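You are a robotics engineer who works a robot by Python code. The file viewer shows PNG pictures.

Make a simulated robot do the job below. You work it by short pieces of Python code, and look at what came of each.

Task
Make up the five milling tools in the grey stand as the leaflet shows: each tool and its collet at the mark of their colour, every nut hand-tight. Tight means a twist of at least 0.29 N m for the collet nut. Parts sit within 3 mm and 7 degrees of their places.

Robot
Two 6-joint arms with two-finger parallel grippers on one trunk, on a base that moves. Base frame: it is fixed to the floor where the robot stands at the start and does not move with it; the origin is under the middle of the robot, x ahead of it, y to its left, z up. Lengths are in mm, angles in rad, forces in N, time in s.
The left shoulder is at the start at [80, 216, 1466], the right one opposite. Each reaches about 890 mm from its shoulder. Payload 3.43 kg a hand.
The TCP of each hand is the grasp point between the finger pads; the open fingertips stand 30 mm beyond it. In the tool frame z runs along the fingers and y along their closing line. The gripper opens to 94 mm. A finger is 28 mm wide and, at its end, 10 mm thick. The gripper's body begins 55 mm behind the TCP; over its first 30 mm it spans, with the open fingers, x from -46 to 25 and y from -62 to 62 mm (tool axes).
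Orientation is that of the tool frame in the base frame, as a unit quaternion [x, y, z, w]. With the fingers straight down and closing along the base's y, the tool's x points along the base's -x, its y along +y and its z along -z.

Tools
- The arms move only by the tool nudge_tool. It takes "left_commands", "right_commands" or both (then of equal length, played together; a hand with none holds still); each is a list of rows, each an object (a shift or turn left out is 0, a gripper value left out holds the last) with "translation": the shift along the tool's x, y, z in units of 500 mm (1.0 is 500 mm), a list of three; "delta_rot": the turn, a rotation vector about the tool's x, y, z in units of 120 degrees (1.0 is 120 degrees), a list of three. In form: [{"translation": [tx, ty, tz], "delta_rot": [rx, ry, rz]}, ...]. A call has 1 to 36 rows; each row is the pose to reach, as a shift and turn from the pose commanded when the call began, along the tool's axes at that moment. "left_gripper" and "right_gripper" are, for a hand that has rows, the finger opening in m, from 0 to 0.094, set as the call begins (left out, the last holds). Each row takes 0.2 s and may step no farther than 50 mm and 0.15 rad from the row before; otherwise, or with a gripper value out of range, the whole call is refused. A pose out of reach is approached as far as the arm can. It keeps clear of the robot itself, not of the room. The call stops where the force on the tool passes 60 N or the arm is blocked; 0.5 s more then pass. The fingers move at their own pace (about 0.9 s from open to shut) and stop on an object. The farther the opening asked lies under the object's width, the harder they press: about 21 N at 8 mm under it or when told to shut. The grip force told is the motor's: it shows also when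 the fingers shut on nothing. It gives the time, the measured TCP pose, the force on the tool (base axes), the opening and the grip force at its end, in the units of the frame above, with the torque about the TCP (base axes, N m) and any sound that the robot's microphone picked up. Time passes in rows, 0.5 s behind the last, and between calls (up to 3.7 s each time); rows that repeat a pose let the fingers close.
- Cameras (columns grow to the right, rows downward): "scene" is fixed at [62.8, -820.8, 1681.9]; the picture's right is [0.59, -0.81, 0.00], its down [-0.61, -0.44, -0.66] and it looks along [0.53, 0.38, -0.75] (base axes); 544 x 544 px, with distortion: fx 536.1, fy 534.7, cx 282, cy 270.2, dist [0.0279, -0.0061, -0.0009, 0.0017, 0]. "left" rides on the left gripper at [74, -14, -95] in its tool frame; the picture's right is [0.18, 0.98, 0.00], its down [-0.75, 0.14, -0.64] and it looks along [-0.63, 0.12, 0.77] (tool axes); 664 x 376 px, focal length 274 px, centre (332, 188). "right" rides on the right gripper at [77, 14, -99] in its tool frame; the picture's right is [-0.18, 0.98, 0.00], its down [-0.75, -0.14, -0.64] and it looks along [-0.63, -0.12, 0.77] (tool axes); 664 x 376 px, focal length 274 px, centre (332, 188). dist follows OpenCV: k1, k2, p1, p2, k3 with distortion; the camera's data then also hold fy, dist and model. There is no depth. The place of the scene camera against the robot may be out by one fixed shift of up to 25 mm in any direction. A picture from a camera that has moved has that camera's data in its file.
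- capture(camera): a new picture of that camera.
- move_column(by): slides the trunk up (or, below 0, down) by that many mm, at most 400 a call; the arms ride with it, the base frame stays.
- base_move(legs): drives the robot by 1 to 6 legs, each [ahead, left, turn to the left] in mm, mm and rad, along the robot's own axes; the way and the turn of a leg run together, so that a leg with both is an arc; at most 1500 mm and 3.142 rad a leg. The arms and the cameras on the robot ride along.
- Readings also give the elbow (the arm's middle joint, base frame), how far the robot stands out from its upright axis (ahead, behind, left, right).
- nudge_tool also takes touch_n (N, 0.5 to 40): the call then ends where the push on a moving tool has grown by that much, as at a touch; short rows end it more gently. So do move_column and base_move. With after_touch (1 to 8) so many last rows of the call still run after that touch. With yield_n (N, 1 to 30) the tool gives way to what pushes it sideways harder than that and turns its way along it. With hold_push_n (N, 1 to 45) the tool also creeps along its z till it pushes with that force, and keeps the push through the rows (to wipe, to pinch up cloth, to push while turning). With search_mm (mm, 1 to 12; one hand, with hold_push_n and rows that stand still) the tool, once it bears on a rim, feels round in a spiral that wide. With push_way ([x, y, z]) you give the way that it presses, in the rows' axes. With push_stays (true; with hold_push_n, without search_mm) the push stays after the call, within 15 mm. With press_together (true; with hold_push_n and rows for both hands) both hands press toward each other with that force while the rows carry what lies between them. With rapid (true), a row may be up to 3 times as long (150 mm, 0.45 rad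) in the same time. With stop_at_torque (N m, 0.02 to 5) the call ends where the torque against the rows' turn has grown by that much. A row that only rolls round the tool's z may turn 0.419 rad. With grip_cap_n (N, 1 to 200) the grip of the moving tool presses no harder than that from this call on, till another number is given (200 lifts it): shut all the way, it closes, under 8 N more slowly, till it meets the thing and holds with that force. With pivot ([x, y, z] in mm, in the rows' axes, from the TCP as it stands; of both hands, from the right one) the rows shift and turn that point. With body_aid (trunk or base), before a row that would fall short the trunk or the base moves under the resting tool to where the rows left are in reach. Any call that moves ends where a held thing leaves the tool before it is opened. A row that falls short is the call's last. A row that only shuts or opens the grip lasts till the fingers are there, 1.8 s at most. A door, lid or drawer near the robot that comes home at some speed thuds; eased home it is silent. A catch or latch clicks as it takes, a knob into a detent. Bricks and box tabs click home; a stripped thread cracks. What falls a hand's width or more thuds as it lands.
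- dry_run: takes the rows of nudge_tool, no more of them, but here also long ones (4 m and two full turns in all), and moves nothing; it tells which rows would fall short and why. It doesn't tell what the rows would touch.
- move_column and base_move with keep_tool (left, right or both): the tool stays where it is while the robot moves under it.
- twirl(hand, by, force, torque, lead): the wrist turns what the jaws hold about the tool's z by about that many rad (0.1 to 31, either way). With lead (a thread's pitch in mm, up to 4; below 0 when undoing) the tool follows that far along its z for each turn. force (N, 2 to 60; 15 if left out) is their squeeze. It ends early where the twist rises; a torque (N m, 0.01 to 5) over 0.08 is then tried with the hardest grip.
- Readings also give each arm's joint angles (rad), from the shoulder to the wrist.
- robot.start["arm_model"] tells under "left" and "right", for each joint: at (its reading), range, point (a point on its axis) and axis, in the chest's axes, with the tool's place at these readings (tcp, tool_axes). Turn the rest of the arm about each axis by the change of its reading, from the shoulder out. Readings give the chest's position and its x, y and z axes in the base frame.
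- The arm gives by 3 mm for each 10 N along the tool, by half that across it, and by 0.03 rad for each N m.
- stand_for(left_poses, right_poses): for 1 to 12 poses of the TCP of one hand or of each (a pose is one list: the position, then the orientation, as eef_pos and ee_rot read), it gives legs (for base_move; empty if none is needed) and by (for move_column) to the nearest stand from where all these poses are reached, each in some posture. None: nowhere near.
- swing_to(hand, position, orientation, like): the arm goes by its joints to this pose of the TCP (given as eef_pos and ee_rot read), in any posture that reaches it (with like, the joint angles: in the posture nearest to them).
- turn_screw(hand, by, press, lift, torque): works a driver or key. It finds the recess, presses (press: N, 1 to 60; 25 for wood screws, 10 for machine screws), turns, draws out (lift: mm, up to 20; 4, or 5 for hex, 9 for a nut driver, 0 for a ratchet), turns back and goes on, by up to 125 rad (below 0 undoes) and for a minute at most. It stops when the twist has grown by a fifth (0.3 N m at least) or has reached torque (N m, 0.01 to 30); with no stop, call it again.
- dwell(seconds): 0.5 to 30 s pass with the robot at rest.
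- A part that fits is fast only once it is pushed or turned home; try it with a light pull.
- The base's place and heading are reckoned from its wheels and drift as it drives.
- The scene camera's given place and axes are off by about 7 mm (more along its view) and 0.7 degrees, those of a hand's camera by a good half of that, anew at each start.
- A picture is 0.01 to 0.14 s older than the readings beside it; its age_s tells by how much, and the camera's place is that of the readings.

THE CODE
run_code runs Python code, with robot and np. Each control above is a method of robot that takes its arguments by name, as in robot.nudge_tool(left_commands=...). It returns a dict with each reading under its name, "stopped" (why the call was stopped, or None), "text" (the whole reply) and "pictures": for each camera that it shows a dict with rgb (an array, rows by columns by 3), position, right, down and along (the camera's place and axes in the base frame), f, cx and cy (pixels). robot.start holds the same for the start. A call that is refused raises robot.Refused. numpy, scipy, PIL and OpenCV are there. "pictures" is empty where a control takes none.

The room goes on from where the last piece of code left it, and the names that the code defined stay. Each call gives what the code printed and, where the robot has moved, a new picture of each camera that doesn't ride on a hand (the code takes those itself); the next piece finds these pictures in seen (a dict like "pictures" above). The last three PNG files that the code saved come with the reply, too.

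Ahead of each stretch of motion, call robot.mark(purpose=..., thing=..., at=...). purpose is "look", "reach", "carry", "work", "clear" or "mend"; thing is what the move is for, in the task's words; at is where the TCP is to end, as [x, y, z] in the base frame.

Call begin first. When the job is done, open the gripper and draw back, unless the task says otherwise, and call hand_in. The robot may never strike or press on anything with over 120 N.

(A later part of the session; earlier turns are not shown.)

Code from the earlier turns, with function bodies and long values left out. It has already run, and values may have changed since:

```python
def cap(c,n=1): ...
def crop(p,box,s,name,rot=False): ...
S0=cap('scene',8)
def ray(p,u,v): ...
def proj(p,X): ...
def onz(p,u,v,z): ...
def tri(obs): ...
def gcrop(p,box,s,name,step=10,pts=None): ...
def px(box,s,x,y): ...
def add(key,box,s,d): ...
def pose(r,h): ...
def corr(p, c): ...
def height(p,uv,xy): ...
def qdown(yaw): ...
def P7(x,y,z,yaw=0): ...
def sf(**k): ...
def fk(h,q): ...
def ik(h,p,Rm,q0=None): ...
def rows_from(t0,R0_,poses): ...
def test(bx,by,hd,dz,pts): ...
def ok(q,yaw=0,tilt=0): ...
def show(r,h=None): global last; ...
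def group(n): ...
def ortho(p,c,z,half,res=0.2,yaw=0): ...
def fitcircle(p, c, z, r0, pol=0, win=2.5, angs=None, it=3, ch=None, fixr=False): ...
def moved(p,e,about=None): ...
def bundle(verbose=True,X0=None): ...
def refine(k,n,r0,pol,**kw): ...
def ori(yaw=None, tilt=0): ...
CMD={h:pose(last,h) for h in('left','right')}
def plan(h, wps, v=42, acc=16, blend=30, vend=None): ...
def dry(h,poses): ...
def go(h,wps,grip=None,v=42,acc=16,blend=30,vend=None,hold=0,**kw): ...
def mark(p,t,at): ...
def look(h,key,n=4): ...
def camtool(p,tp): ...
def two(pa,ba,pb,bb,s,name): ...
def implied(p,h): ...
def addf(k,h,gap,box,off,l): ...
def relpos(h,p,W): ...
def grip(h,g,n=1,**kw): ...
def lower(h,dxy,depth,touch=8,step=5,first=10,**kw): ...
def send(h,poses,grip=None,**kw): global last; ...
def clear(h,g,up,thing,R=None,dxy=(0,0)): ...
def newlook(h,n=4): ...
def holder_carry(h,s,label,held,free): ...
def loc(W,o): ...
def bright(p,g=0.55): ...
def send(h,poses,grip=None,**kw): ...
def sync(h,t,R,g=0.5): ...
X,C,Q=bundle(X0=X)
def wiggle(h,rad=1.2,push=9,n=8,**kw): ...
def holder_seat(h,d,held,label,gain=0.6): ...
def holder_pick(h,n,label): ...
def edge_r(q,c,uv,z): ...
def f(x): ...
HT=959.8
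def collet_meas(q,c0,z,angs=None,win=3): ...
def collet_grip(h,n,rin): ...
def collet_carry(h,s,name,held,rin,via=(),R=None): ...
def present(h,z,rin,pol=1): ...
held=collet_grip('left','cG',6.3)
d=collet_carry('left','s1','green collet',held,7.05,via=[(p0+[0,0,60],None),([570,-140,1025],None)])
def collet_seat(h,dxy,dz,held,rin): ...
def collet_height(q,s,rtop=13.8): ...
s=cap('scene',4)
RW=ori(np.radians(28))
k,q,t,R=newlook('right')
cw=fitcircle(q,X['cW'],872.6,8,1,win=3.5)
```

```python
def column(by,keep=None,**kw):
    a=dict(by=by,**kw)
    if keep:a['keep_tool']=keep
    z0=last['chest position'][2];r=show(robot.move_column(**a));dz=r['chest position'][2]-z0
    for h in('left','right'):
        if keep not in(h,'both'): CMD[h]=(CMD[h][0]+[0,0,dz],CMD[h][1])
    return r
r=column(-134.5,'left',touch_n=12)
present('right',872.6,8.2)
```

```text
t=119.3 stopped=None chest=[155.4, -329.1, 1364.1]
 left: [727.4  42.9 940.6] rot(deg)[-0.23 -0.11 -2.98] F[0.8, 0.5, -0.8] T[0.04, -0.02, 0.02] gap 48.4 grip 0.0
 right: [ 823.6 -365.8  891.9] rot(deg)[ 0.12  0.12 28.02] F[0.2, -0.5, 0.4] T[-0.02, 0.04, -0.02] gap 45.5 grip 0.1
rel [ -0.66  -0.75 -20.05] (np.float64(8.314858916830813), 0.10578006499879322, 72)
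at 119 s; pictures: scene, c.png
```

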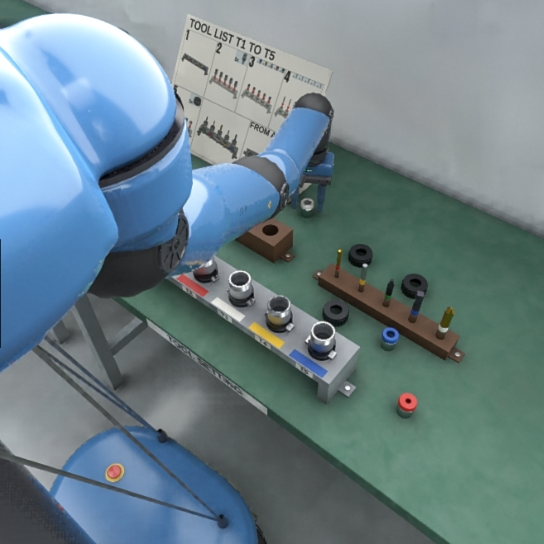

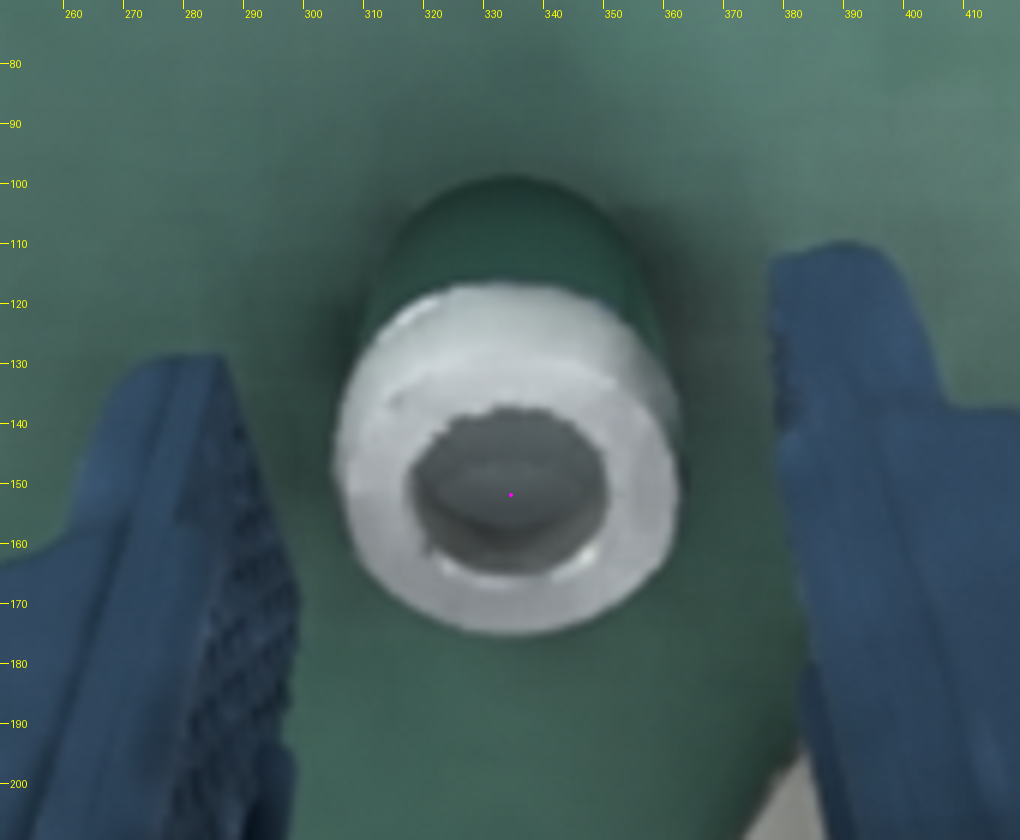

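```python
def yawof(R): a=R.apply([-1,0,0]);return np.degrees(np.arctan2(a[1],a[0]))
def collet_carry(h,s,name,held,rin,via=(),R=None):
    p0=CMD[h][0].copy();e=np.array([X[s][0]-held[0],X[s][1]-held[1],HT+34.6-held[2]+7]);mark('carry',name,e-[0,0,33])
    go(h,list(via)+[(e,R)],blend=50,hold=1)
    k,q,t,R=newlook(h);sync(h,t,R,.3);y=yawof(R)
    ch=fitcircle(q,t+held,t[2]+held[2],rin,1,win=2);print('held',ch[0]-t,ch[1:])
    cf=fitcircle(q,X[s],907.5,23,1,angs=np.arange(140,221,3)+y,fixr=True,win=4);print('flange',cf[0]-X[s],cf[1:])
    for n in ['s1','s2','s3','s4','s5']:
        if abs(int(n[1])-int(s[1]))==1:
            try: cc=fitcircle(q,X[n],907.5,23,1,angs=np.arange(130,231,4),fixr=True,win=4);print(n,cc[0]-X[n],cc[1:])
            except Exception as e_: pass
    d=cf[0]-ch[0];d[2]=HT-ch[0][2];print('corr',d)
    gcrop(q,(220,40,450,210),5,'a.png',pts=proj(q,np.array([np.r_[cf[0][:2],HT]+[16*np.cos(a),16*np.sin(a),0] for a in np.arange(0,6.3,.3)]+[ch[0]])))
    return d
held=collet_grip('right','cW',8.3)
mark('carry','white collet',[*X['s3'][:2],989])
column(139,'left')
d=collet_carry('right','s3','white collet',held,8.3)
```

```text
t=120.1 right [ 823.8 -365.7  891.5] F[-0.1, -0.3, 0.5] T[-0.01, 0.01, -0.03] gap 28.8 grip 20.7 chestz 1364.1 m-c [-0.99  0.46 -2.07] [ 0.12  0.13 -0.01] 
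held [ -0.97  -0.82 -19.38] (np.float64(8.375957460041246), 0.09770551147260598, 67)
t=122.7 stopped=None chest=[155.8, -329.8, 1501.4]
 left: [728.1  43.3 940.1] rot(deg)[-0.23 -0.11 -2.98] F[-0.1, -0.6, 0.2] T[-0.01, -0.02, -0.01] gap 48.4 grip 0.1
 right: [ 824.  -368.1 1030.4] rot(deg)[ 0.12  0.12 28.02] F[-0.1, -0.5, -1.7] T[0.04, 0.01, -0.02] gap 28.7 grip 21.3
t=125.0 right [ 508.6 -429.9 1022.5] F[-0.3, 0.4, -0.4] T[-0.03, 0.03, 0.03] gap 28.7 grip 21.2 chestz 1501.3 m-c [-1.59 -0.01  1.72] [-0.04  0.05 -0.01] 
held [ -0.87  -0.67 -19.38] (np.float64(8.215343780865494), 0.08696247935590762, 57)
flange [-0.82 -0.16  0.  ] (23, 0.050358254477810505, 27)
s2 [-0.02  0.63  0.01] (23, 0.060687696308907135, 25)
s4 [-1.5   0.41 -0.01] (23, 0.05053881317568809, 11)
corr [  0.25  -2.94 -43.27]
at 125 s; pictures: scene, c.png, a.png
```

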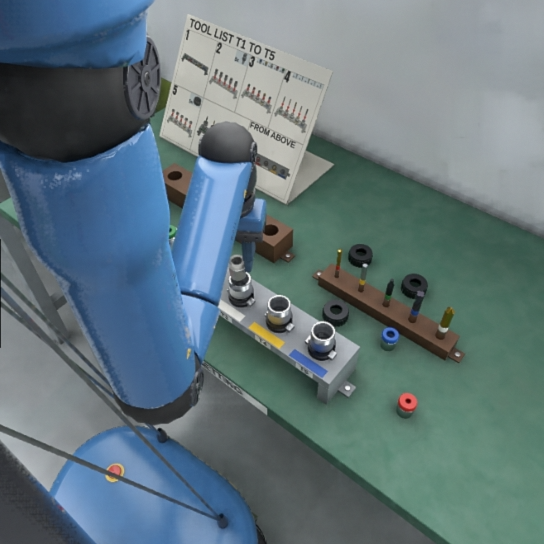

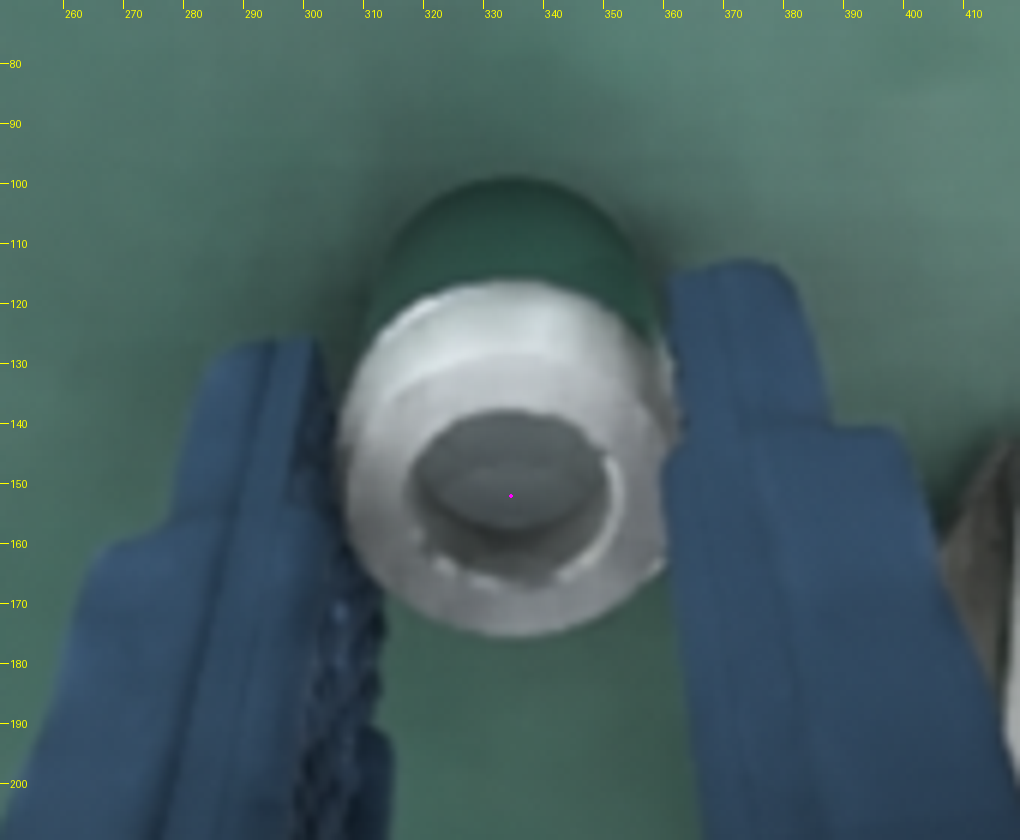

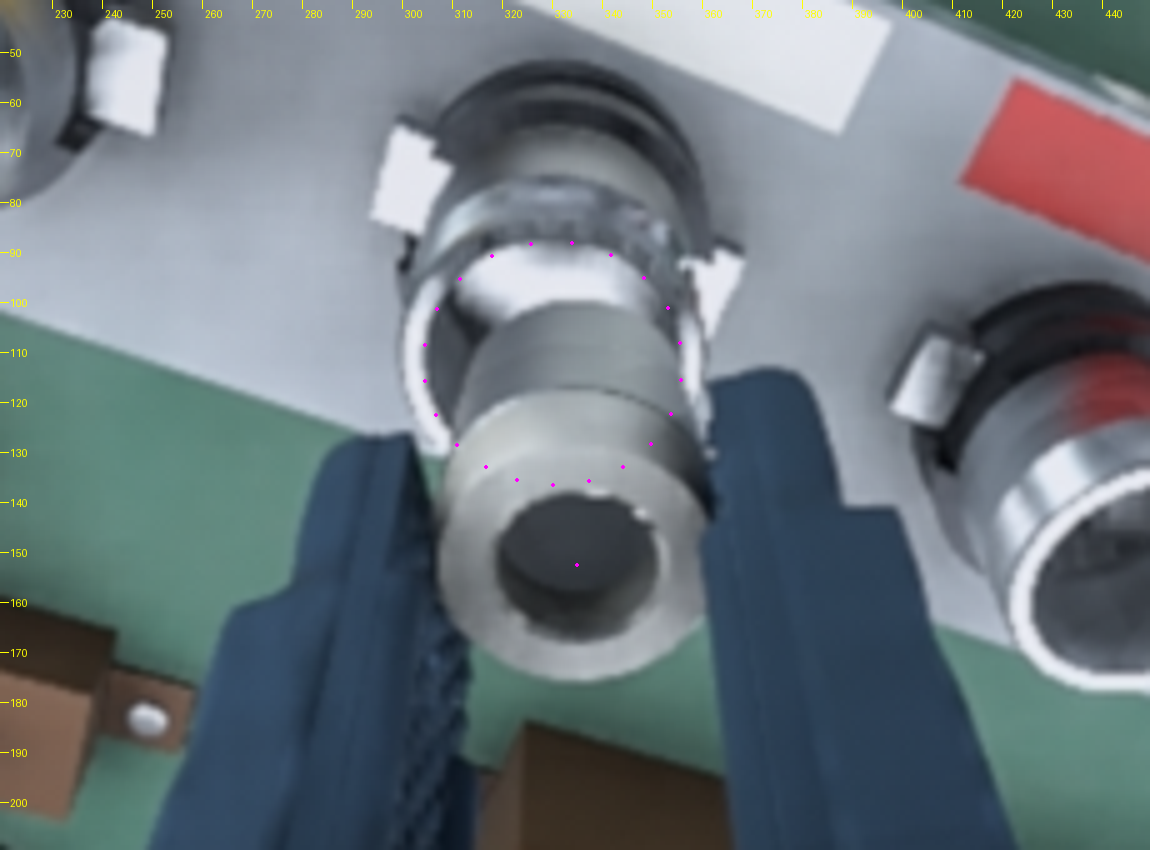

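```python
def collet_height(q,s,R,rtop=13.8):
    y=yawof(R)
    cf=fitcircle(q,X[s],907.5,23,1,angs=np.arange(140,221,3)+y,fixr=True,win=4)[0]
    cc=fitcircle(q,np.r_[cf[:2],0],HT+8.7,rtop,0,win=2)
    uv=proj(q,cc[0])[0];z=height(q,uv,cf)
    print('flange',cf,'collet',cc,'height on axis',z[2]-HT)
up=collet_seat('right',(0.0,-2.6),d[2],held,8.3);assert up<14
clear('right',44,30,'white collet')
k,q,t,R=newlook('right');sync('right',t,R,.4);collet_height(q,'s3',R);gcrop(q,(220,40,450,210),5,'b.png')
```

```text
t=127.2 right [ 508.6 -432.1  992.4] F[-0.2, 0.7, -0.1] T[0.02, 0.02, 0.03] gap 28.7 grip 20.6 chestz 1501.2 m-c [-1.24 -0.39  0.  ] [0.06 0.05 0.03] stopped in row 8 (right hand): the force on the tool changed by as much as was asked; the commanded pose now lies on the row's line, as far along as the tool got
collet top above holder 13.216560973381206 12.515522432364833
held [ -0.85  -0.64 -19.38] (np.float64(8.225144803194567), 0.0735313755853948, 53)
t=128.9 right [ 507.4 -432.9 1022.1] F[-0.7, 0.4, 0.5] T[0.0, 0.0, -0.01] gap 43.7 grip 0.1 chestz 1501.2 m-c [-2.23 -1.25 -0.09] [0.04 0.05 0.04] 
flange [ 508.88 -430.83  907.5 ] collet (array([ 508.49, -431.45,  968.5 ]), np.float64(14.511614944956222), 0.23131635245839455, 57) height on axis 7.546261556258514
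at 129 s; pictures: scene, a.png, b.png
```

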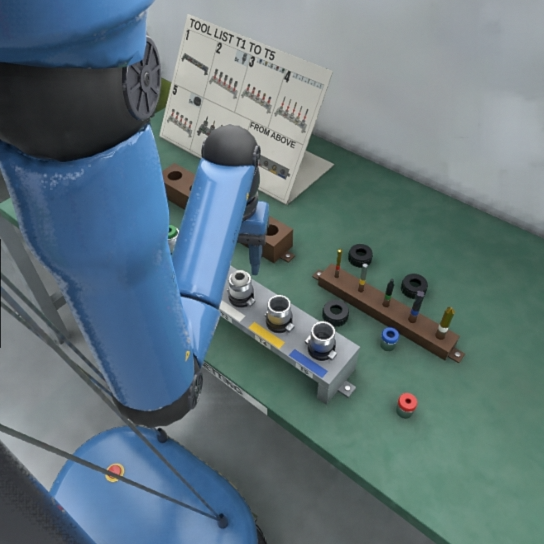

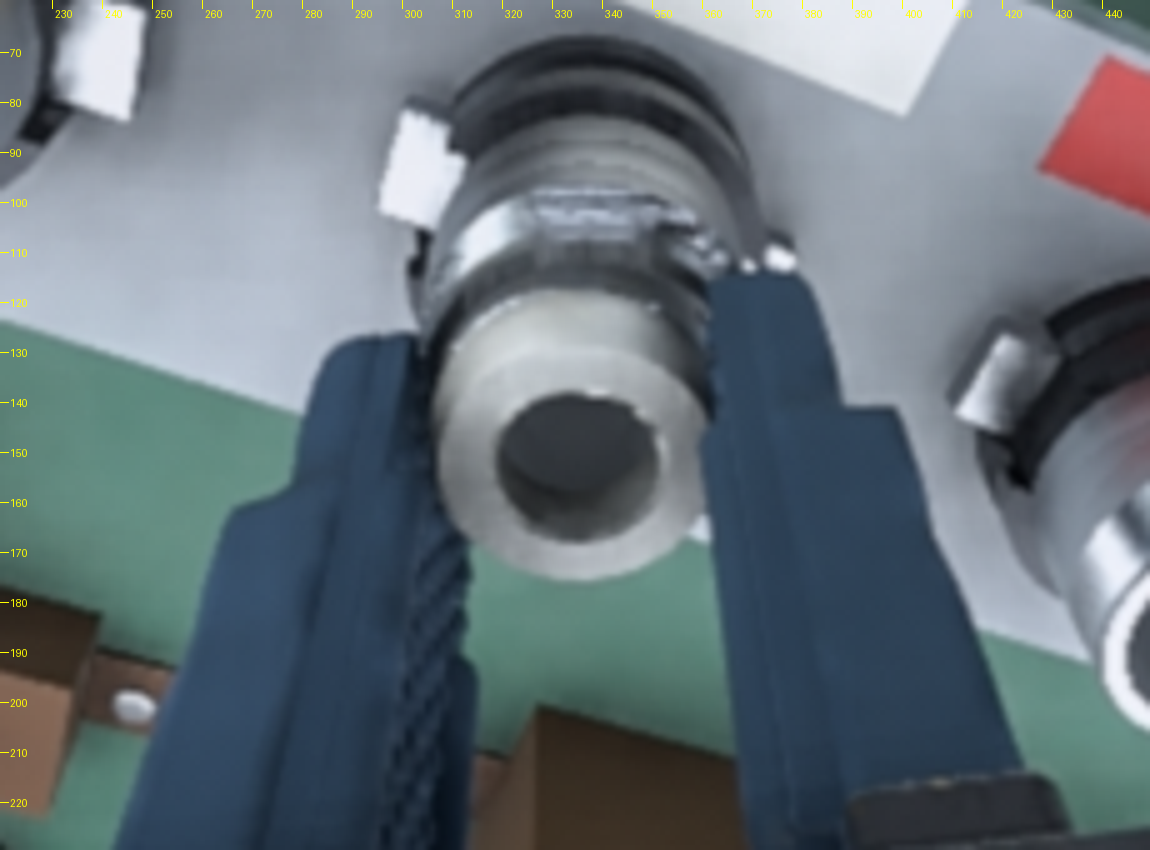

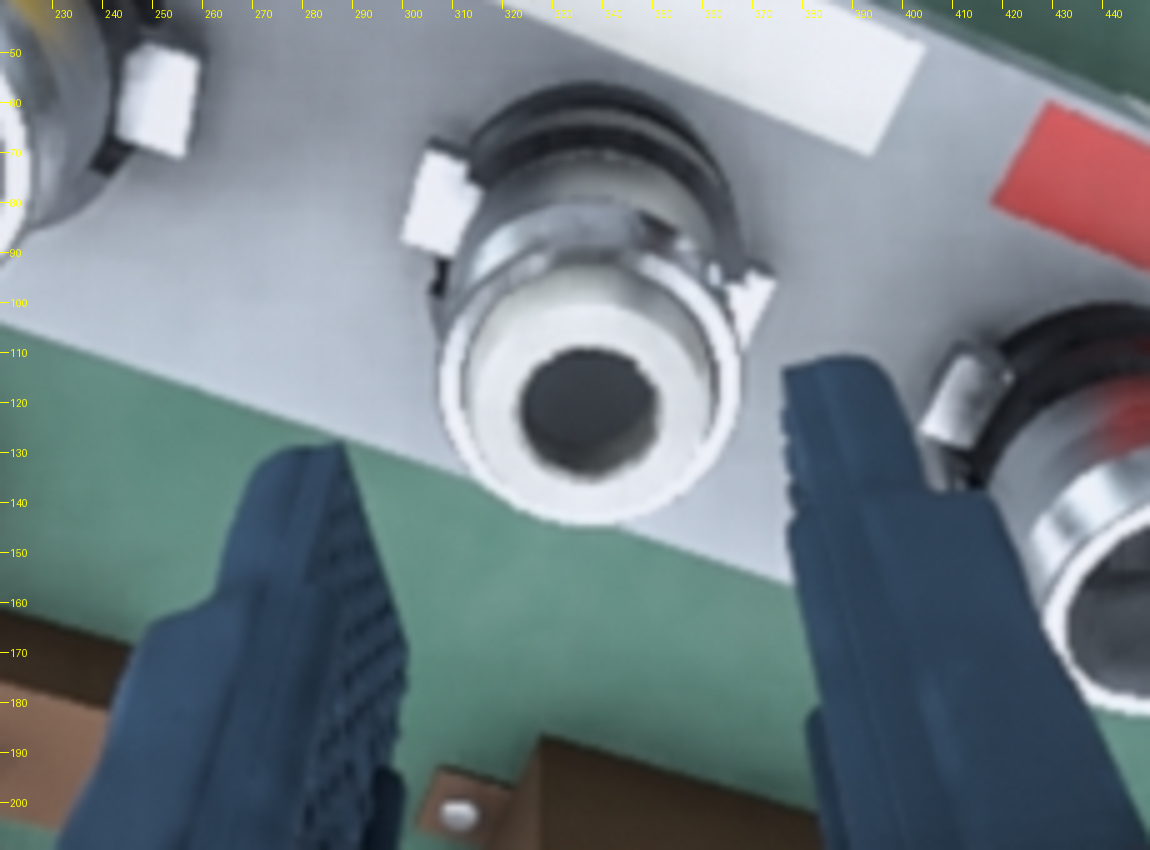

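```python
Sq=corr(S0,C['scene']);bs=((310,230),8)
TIP={}
for n,k_,b_,uv,suv in [('B','L4',((0,110),5),(262,613),(884,510)),('G','L4',((0,110),5),(572,626),(656,404)),('Y','R23',((0,90),7),(213,566),(440,284)),('R','R23',((0,90),7),(673,497),(237,165))]:
    TIP[n],e=tri([(Q[k_],*px(*b_,*uv)),(Sq,*px(*bs,*suv))]);print(n,TIP[n],e)
for n,k_,b_,uv,suv in [('W','L4',((0,110),5),(158,412),(1066,785)),('B','L4',((0,110),5),(430,445),(837,662)),('G','L4',((0,110),5),(690,477),(623,535)),('Y','R23',((0,90),7),(535,338),(419,417)),('R','R23',((0,90),7),(952,264),(222,303))]:
    print('band',n,*tri([(Q[k_],*px(*b_,*uv)),(Sq,*px(*bs,*suv))]))
print(X['tNRt'],X['tFRt'])
s=cap('scene',4);gcrop(s,(300,230,480,430),6,'a.png',pts=proj(Sq,np.array([X[n] for n in ['cB','cR','nC','nD','nE']])))
```

```text
B [ 674.5  -696.61  941.87] [np.float64(0.12449213717297021), np.float64(0.12449213717282419)]
G [ 677.57 -641.1   936.57] [np.float64(0.07673007097932479), np.float64(0.07673007097925101)]
Y [ 680.78 -584.58  937.22] [np.float64(0.2607955360532451), np.float64(0.2607955360533955)]
R [ 683.59 -528.65  939.76] [np.float64(0.12459689160611405), np.float64(0.12459689160610657)]
band W [ 670.43 -753.15  891.14] [np.float64(0.38869702546315016), np.float64(0.38869702546315815)]
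band B [ 673.37 -697.2   890.36] [np.float64(1.0131639795905265), np.float64(1.0131639795905596)]
band G [ 677.4  -641.06  890.26] [np.float64(0.47159345010378806), np.float64(0.4715934501038519)]
band Y [ 680.82 -585.46  890.51] [np.float64(0.3324692203589207), np.float64(0.3324692203592755)]
band R [ 684.16 -529.    890.81] [np.float64(0.12117213755289802), np.float64(0.121172137552843)]
[ 645.86 -778.33  866.95] [ 689.51 -781.44  866.94]
at 129 s; pictures: a.png
```

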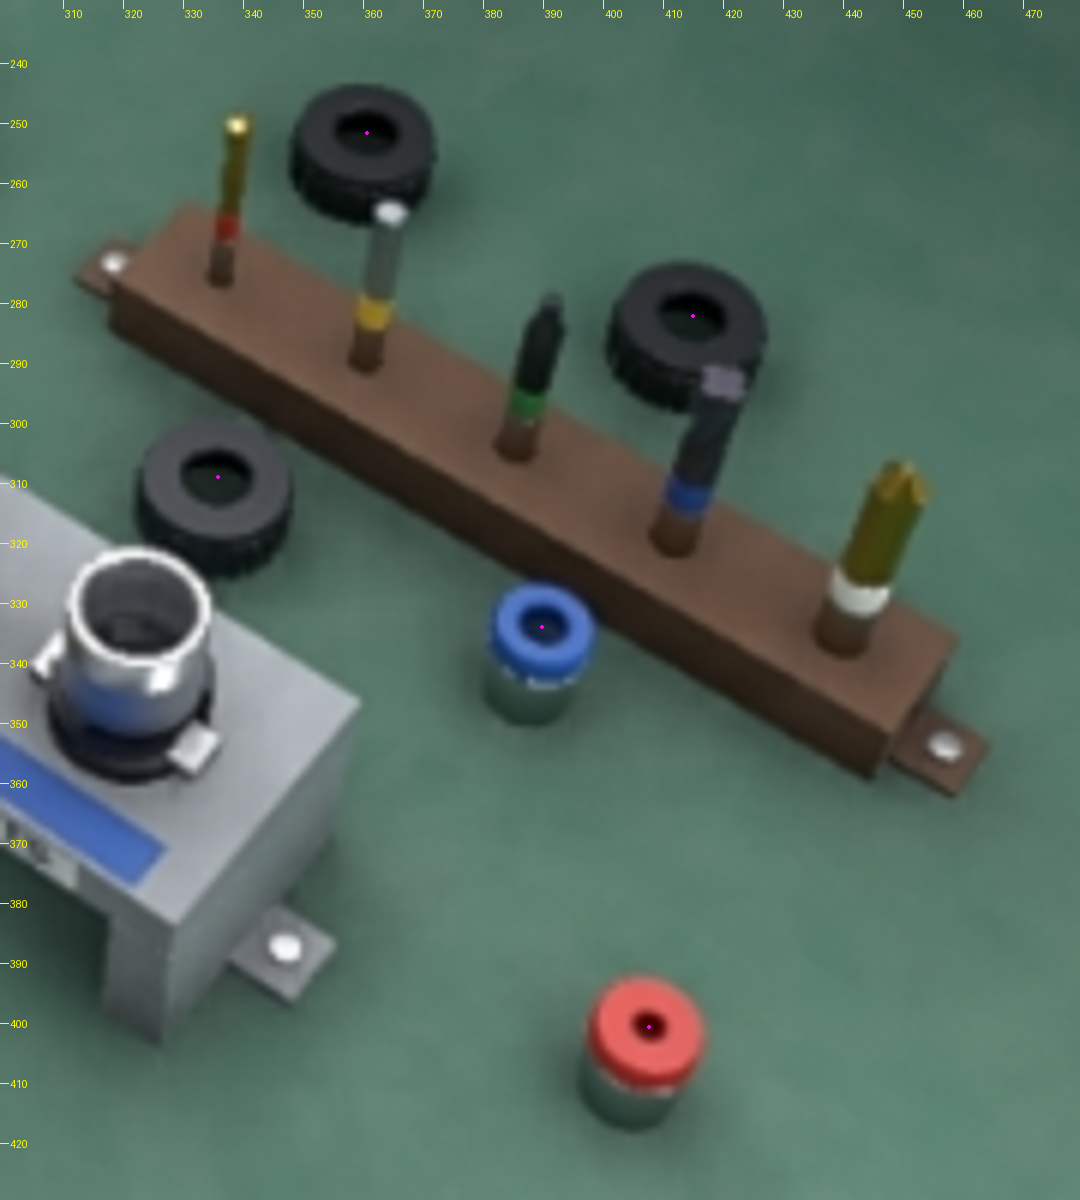

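```python
p=np.r_[X['cB'][:2]+[0.5,0],872.6+21];mark('reach','blue collet',p)
go('right',[([p[0]-10,p[1]+15,1020],ori()),([p[0],p[1],960],None),(p,None)],grip=46,blend=45,vend=10)
present('right',872.6,7.2)
held=collet_grip('right','cB',7.2)
p0=CMD['right'][0].copy()
d=collet_carry('right','s5','blue collet',held,7.2,via=[(np.r_[p0[:2],1024],None)])
```

```text
t=131.6 right [ 619.6 -682.5  891.3] F[0.3, 0.2, -0.3] T[0.05, 0.02, 0.0] gap 46.0 grip 0.1 chestz 1501.3 m-c [ 1.83 -1.77 -2.3 ] [ 0.    0.   -0.04] 
rel [ -2.96   0.96 -19.15] (np.float64(8.017795847391174), 0.11232543952854446, 72)
t=132.4 right [ 619.8 -682.6  891.1] F[0.2, -0.2, -0.4] T[-0.01, 0.0, -0.01] gap 29.0 grip 21.1 chestz 1501.2 m-c [ 2.03 -1.87 -2.5 ] [-0.11  0.   -0.04] 
held [ -2.59  -0.2  -18.82] (np.float64(8.10122790261212), 0.07963094980772922, 71)
t=134.6 right [ 498.8 -608.6 1018.9] F[0.8, -0.3, -1.2] T[-0.03, -0.01, 0.02] gap 29.0 grip 20.7 chestz 1501.3 m-c [-3.18 -2.61 -1.32] [-0.09 -0.08 -0.04] 
held [ -2.61  -0.21 -18.82] (np.float64(8.066906881937395), 0.021189411481776332, 71)
flange [-1.5  -1.79  0.03] (23, 0.05087302636253099, 27)
s4 [-2.66 -1.07 -0.01] (23, 0.070544608380267, 25)
corr [  1.34   0.82 -39.62]
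at 135 s; pictures: scene, c.png, a.png
```

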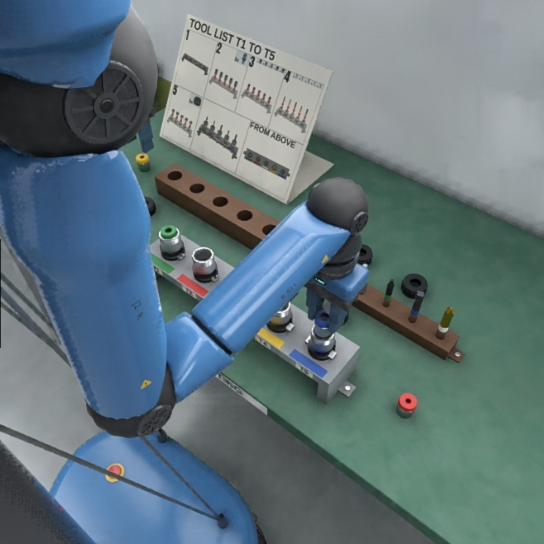

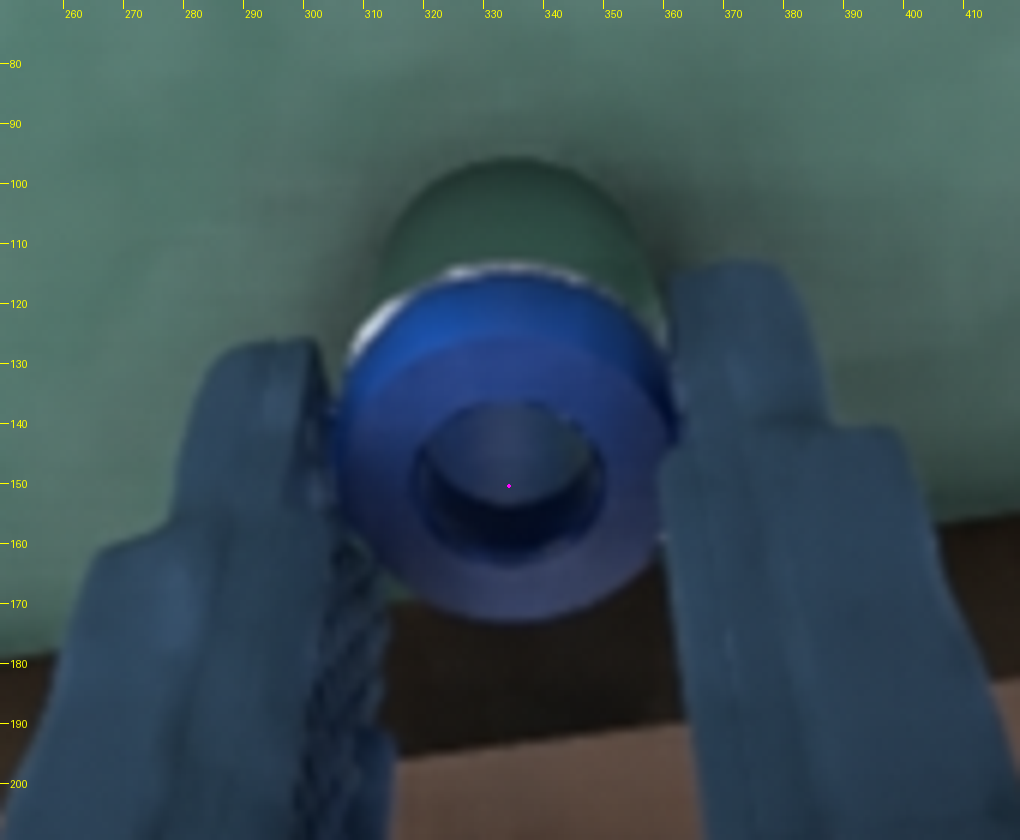

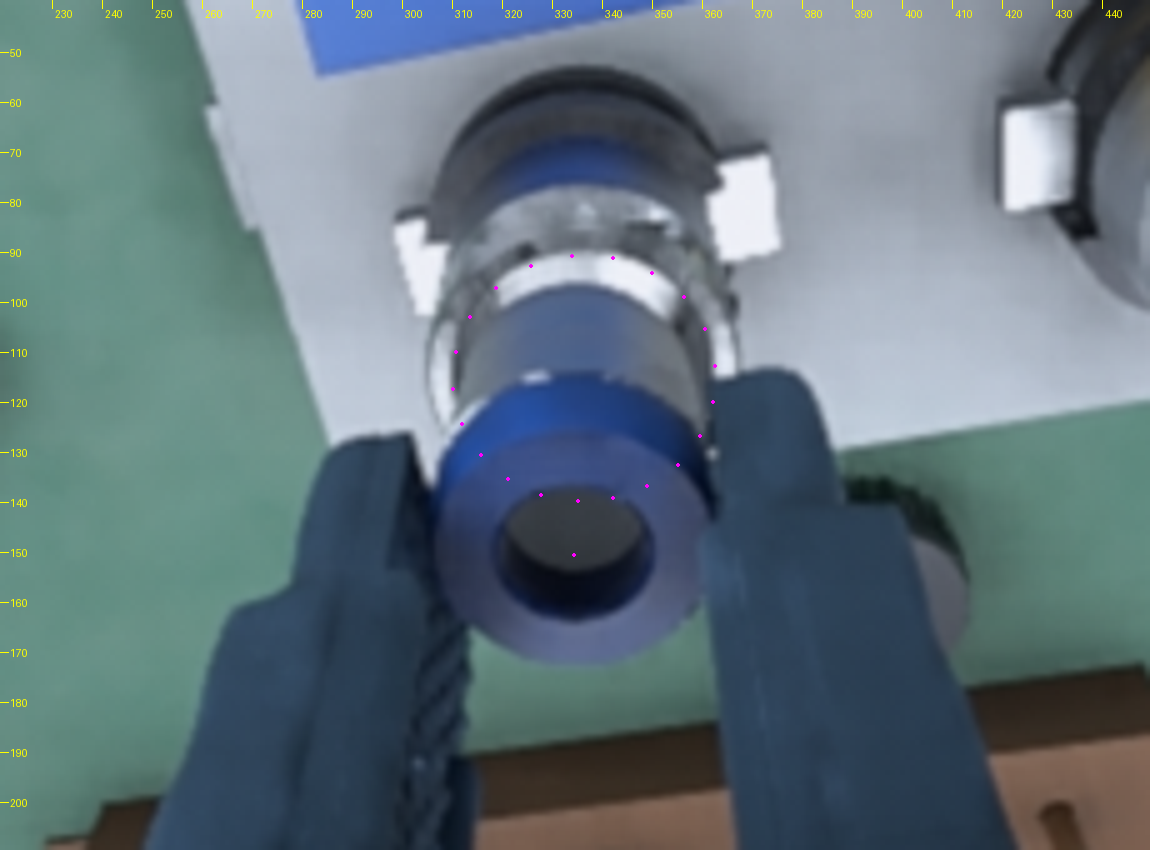

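```python
up=collet_seat('right',(0.5,0.8),d[2],held,8.05);assert up<15
clear('right',46,30,'blue collet')
k,q,t,R=newlook('right');sync('right',t,R,.4);collet_height(q,'s5',R);gcrop(q,(220,40,450,210),5,'b.png')
cr=fitcircle(q,X['cR'],872.6,4.3,1,win=3.5);print('cR',cr,X['cR'])
mark('reach','red collet',[*X['cR'][:2],945])
go('right',[([X['cR'][0],X['cR'][1]+10,1015],ori()),([*X['cR'][:2],945],None)],blend=45)
k,q,t,R=newlook('right');sync('right',t,R,.4);cr=fitcircle(q,X['cR'],872.6,4.6,1,win=3.5);print('cR',cr,cr[0]-t)
k,q,t,R=newlook('left');sync('left',t,R,.5);cy=fitcircle(q,X['cY'],872.6,5.5,1,win=3.5);print('cY',cy,cy[0]-t);gcrop(q,(220,40,450,210),5,'c.png',pts=proj(q,cy[0]))
```

```text
t=136.7 right [ 501.9 -605.9  991.5] F[0.7, -1.5, -0.8] T[0.01, -0.02, 0.04] gap 29.0 grip 21.1 chestz 1501.1 m-c [0.27 0.07 0.  ] [0.06 0.07 0.19] stopped in row 8 (right hand): the force on the tool changed by as much as was asked; the commanded pose now lies on the row's line, as far along as the tool got
collet top above holder 12.883574332254398 14.058108203182655
held [ -2.66  -0.18 -18.82] (np.float64(8.056000757940565), 0.08276649990734164, 71)
t=138.3 right [ 503.5 -606.3 1021.7] F[0.2, 0.1, 0.1] T[0.02, -0.04, -0.01] gap 45.6 grip 0.1 chestz 1501.3 m-c [ 1.64 -0.64 -0.15] [-0.04 -0.08 -0.01] 
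flange [ 498.86 -606.12  907.5 ] collet (array([ 498.53, -604.86,  968.5 ]), np.float64(14.013873488581572), 0.11160815574414507, 65) height on axis 7.393677182860074
cR (array([ 516.87, -764.81,  872.6 ]), np.float64(4.171855204111439), 0.1678009050826208, 72) [ 517.55 -764.79  872.68]
t=140.1 right [ 517.1 -768.9  944.1] F[0.4, 0.4, 1.0] T[0.0, 0.01, 0.02] gap 45.6 grip 0.1 chestz 1501.3 m-c [-0.45 -4.11 -0.9 ] [-0.11  0.    0.19] 
cR (array([ 517.44, -764.42,  872.6 ]), np.float64(4.718936520311945), 0.09460731490150698, 72) [ -0.88   1.65 -71.18]
cY (array([730.19,  44.4 , 872.6 ]), np.float64(5.710454747835044), 0.24017753769073247, 72) [  0.96   1.36 -67.34]
at 140 s; pictures: scene, a.png, b.png, c.png
```

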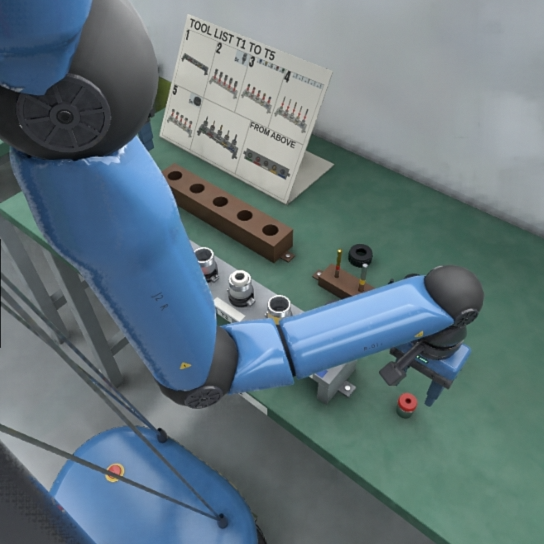

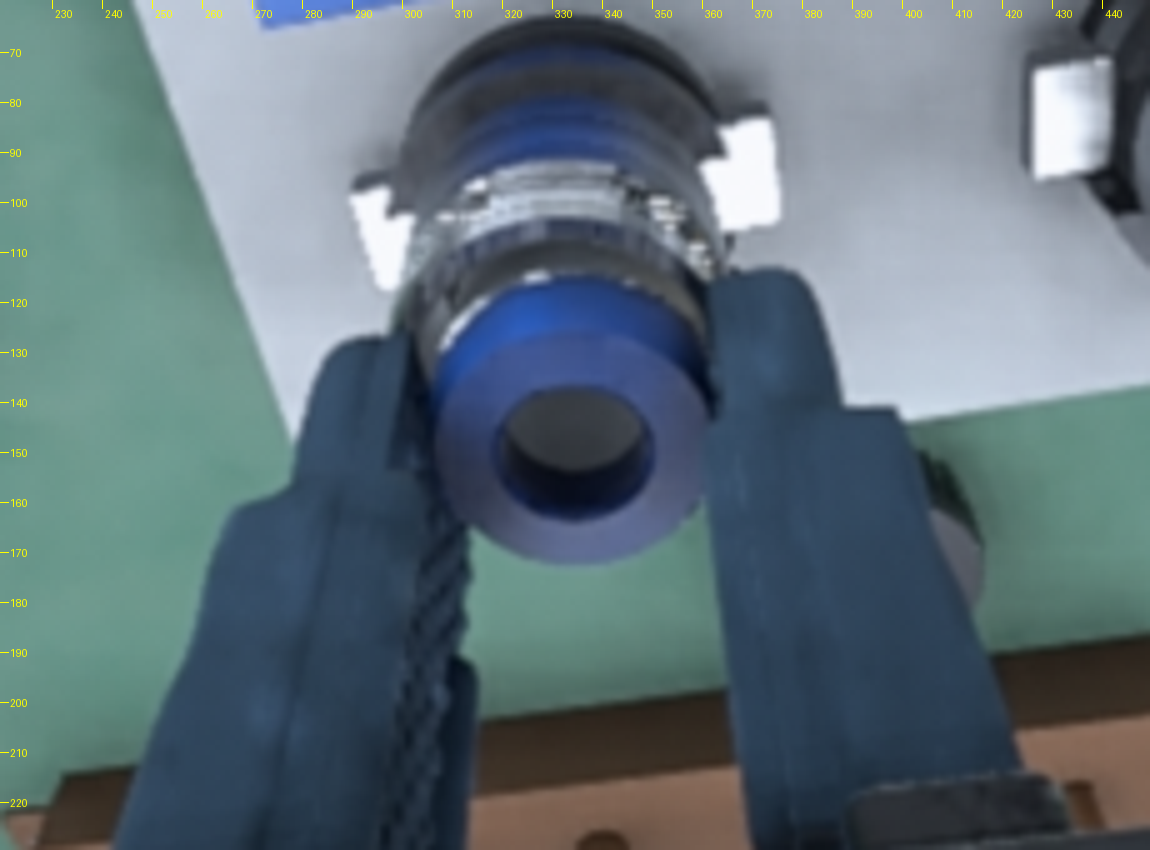

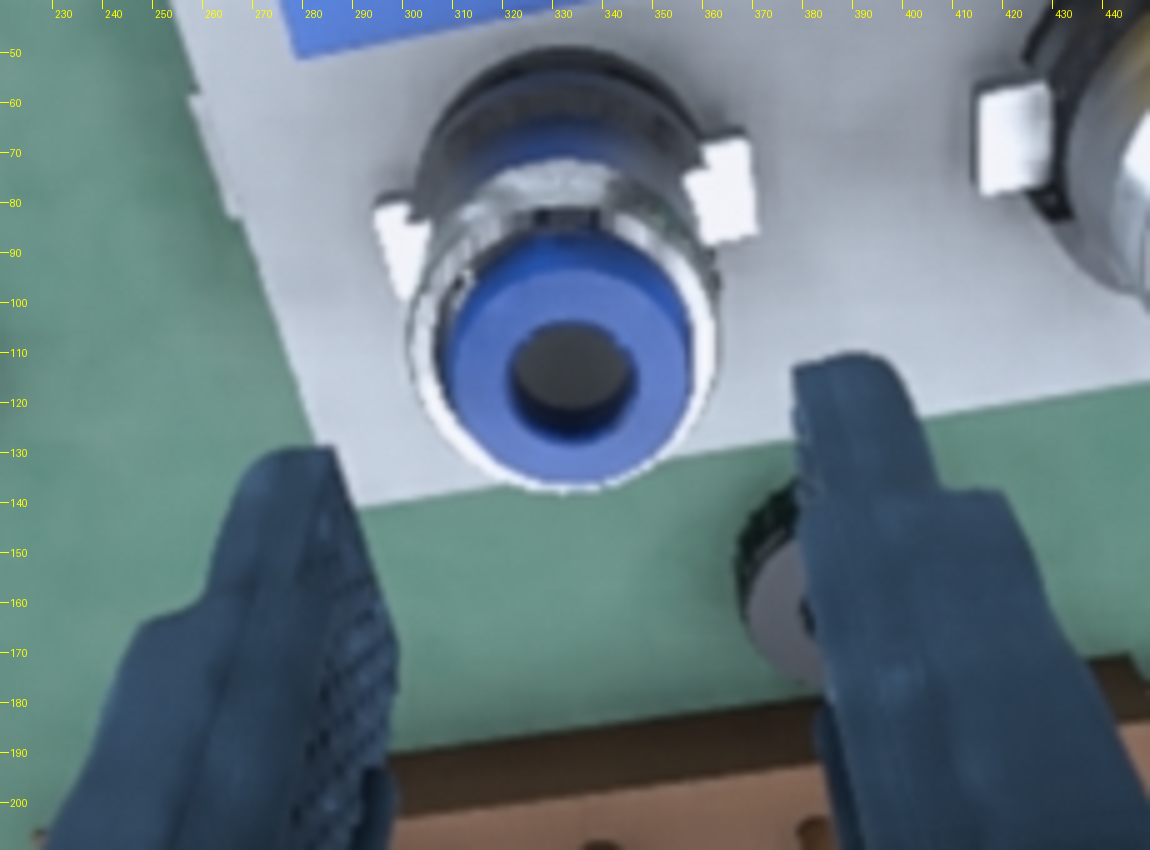

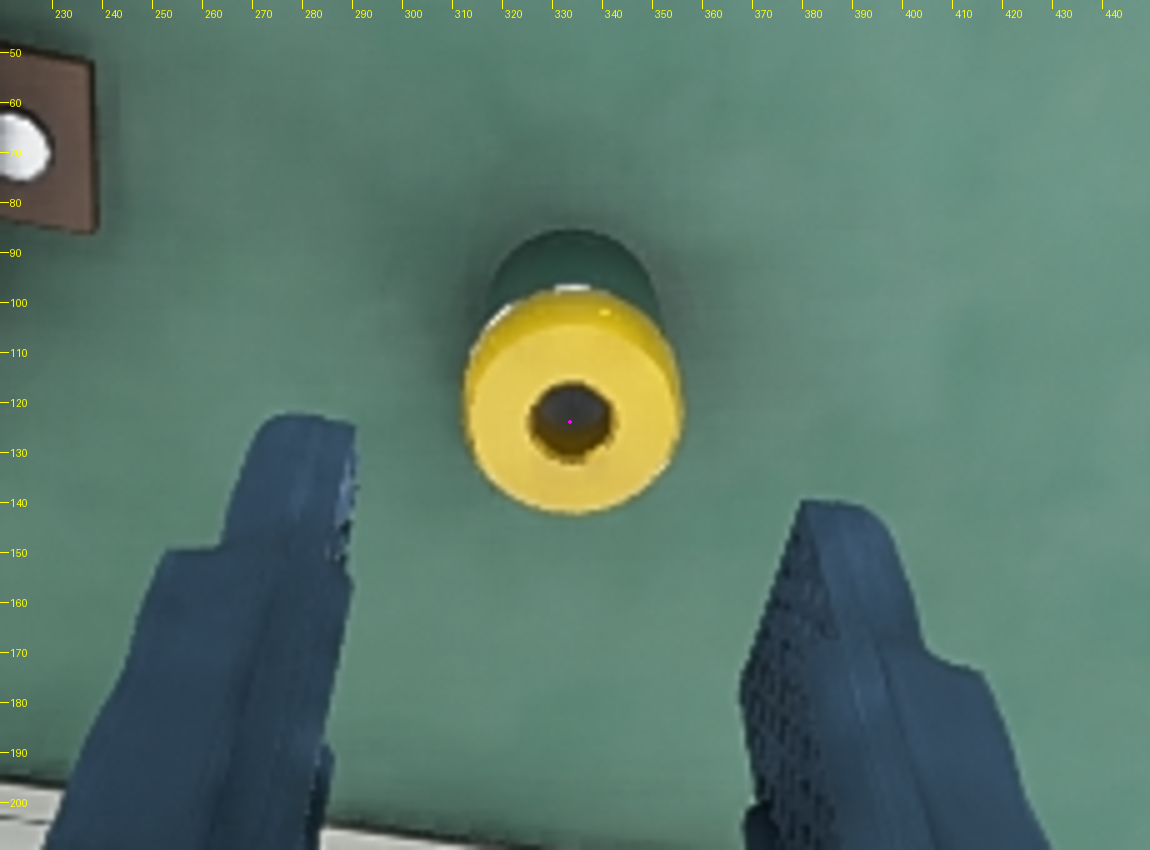

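```python
tgt=CMD['left'][0]+(cy[0]-t)+[0,0,20.5];mark('reach','yellow collet',tgt)
go('left',[(tgt+[0,0,22],ori()),(tgt,None)],v=25,acc=12,vend=9)
present('left',872.6,5.8)
held=collet_grip('left','cY',5.9)
p0=CMD['left'][0].copy()
d=collet_carry('left','s4','yellow collet',held,5.9,via=[(p0+[0,0,70],None),([670,-130,1025],None),([590,-450,1030],None)])
```

```text
t=141.3 left [727.1  44.  891.6] F[-0.4, 0.6, 0.1] T[-0.02, 0.01, 0.0] gap 48.4 grip 0.0 chestz 1501.3 m-c [-2.93 -1.41 -1.52] [-0.23 -0.11  0.19] 
rel [  0.46  -0.02 -19.25] (np.float64(5.49614511616905), 0.125358807494222, 72)
t=142.3 left [727.   44.5 892.6] F[-0.3, -0.3, 0.2] T[-0.03, 0.03, 0.01] gap 29.1 grip 20.7 chestz 1501.3 m-c [-3.03 -0.91 -0.52] [-0.12 -0.11  0.19] 
held [  0.98   0.43 -19.35] (np.float64(6.110226306719807), 0.11375768734958136, 62)
t=146.5 left [ 505.6 -519.2 1021.2] F[0.6, -0.2, -2.5] T[-0.03, 0.03, -0.02] gap 29.0 grip 20.5 chestz 1501.2 m-c [ 2.18 -0.3   0.45] [-0.09 -0.08  0.15] 
held [  1.06   0.36 -19.35] (np.float64(6.066309568380936), 0.09820239240263007, 72)
flange [-1.15  0.82 -0.01] (23, 0.039126409998871736, 27)
s3 [-0.79  0.16  0.  ] (23, 0.0564857125571514, 26)
s5 [-0.29  0.74  0.03] (23, 0.05375680787320469, 26)
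corr [ -3.73  -0.35 -41.77]
at 147 s; pictures: scene, c.png, a.png
```

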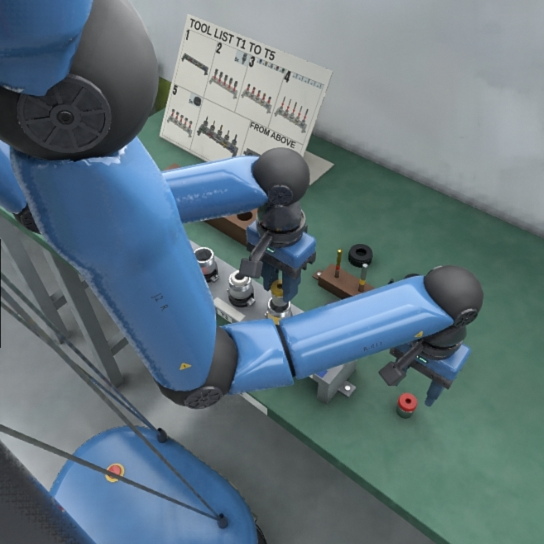

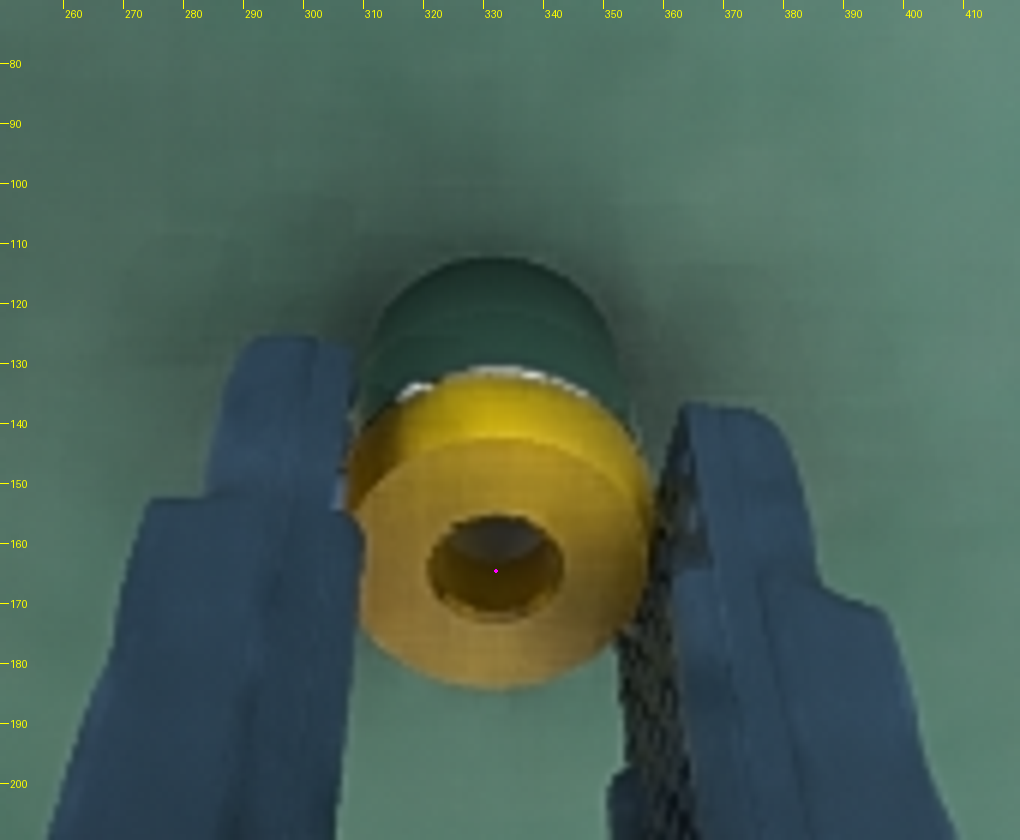

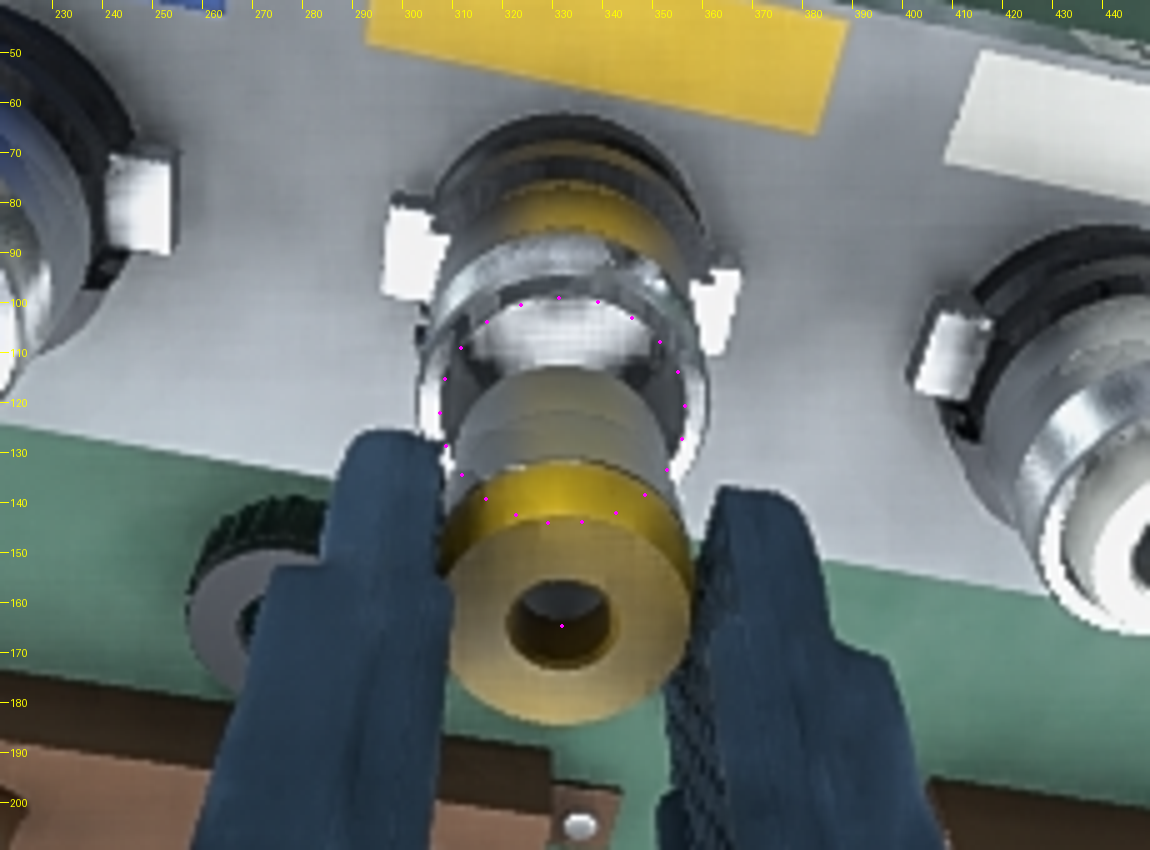

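```python
up=collet_seat('left',(-3.6,-0.1),d[2],held,6.05);assert up<15
clear('left',46,30,'yellow collet')
k,q,t,R=newlook('left');sync('left',t,R,.5);collet_height(q,'s4',R);gcrop(q,(0,0,664,376),2,'b.png',50);kLs4=k
mark('reach','collet nut for T1',[*X['nB'][:2],960])
go('left',[([570,-400,1025],None),([X['nB'][0],X['nB'][1]-40,1020],ori()),([*X['nB'][:2],960],None)],grip=72,blend=50)
k,q,t,R=newlook('left');sync('left',t,R,.5);print(fitcircle(q,X['nB'],859.8,11.8,1,win=3.5),t);gcrop(q,(0,0,664,376),2,'c.png',50)
```

```text
t=148.7 left [ 499.4 -521.2  993.7] F[2.5, 1.1, -1.0] T[0.03, -0.08, 0.0] gap 29.0 grip 20.9 chestz 1501.4 m-c [-1.17 -2.57  0.  ] [-0.09 -0.04  0.12] stopped in row 8 (left hand): the force on the tool changed by as much as was asked; the commanded pose now lies on the row's line, as far along as the tool got
collet top above holder 14.553064494849309 11.82135499856372
held [  1.12   0.46 -19.35] (np.float64(6.303281124195289), 0.10338197157382023, 65)
t=149.7 left [ 498.3 -519.9  993.9] F[-0.3, -0.1, 0.3] T[0.0, -0.02, -0.02] gap 46.0 grip 0.0 chestz 1500.9 m-c [ -2.2   -0.8  -28.98] [-0.09 -0.14  0.1 ] left hand out of reach, approached as far as the arm can: row 2 (row 2: the arm would meet the robot's body; short by 6.0 mm and 0.0 rad)
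flange [ 503.1  -519.98  907.5 ] collet (array([ 503.05, -519.63,  968.5 ]), np.float64(13.68088674978306), 0.09493342445120678, 66) height on axis 8.702594840737333
t=153.6 left [579.3  28.  944.4] F[-0.2, 0.4, 0.2] T[0.0, 0.0, 0.0] gap 72.0 grip 0.1 chestz 1500.9 m-c [  1.94   0.13 -15.6 ] [-0.23 -0.11  0.19] 
(array([577.5 ,  27.34, 859.8 ]), np.float64(11.809953387751111), 0.10031566747778164, 72) [580.03  28.67 944.28]
at 154 s; pictures: scene, a.png, b.png, c.png
```

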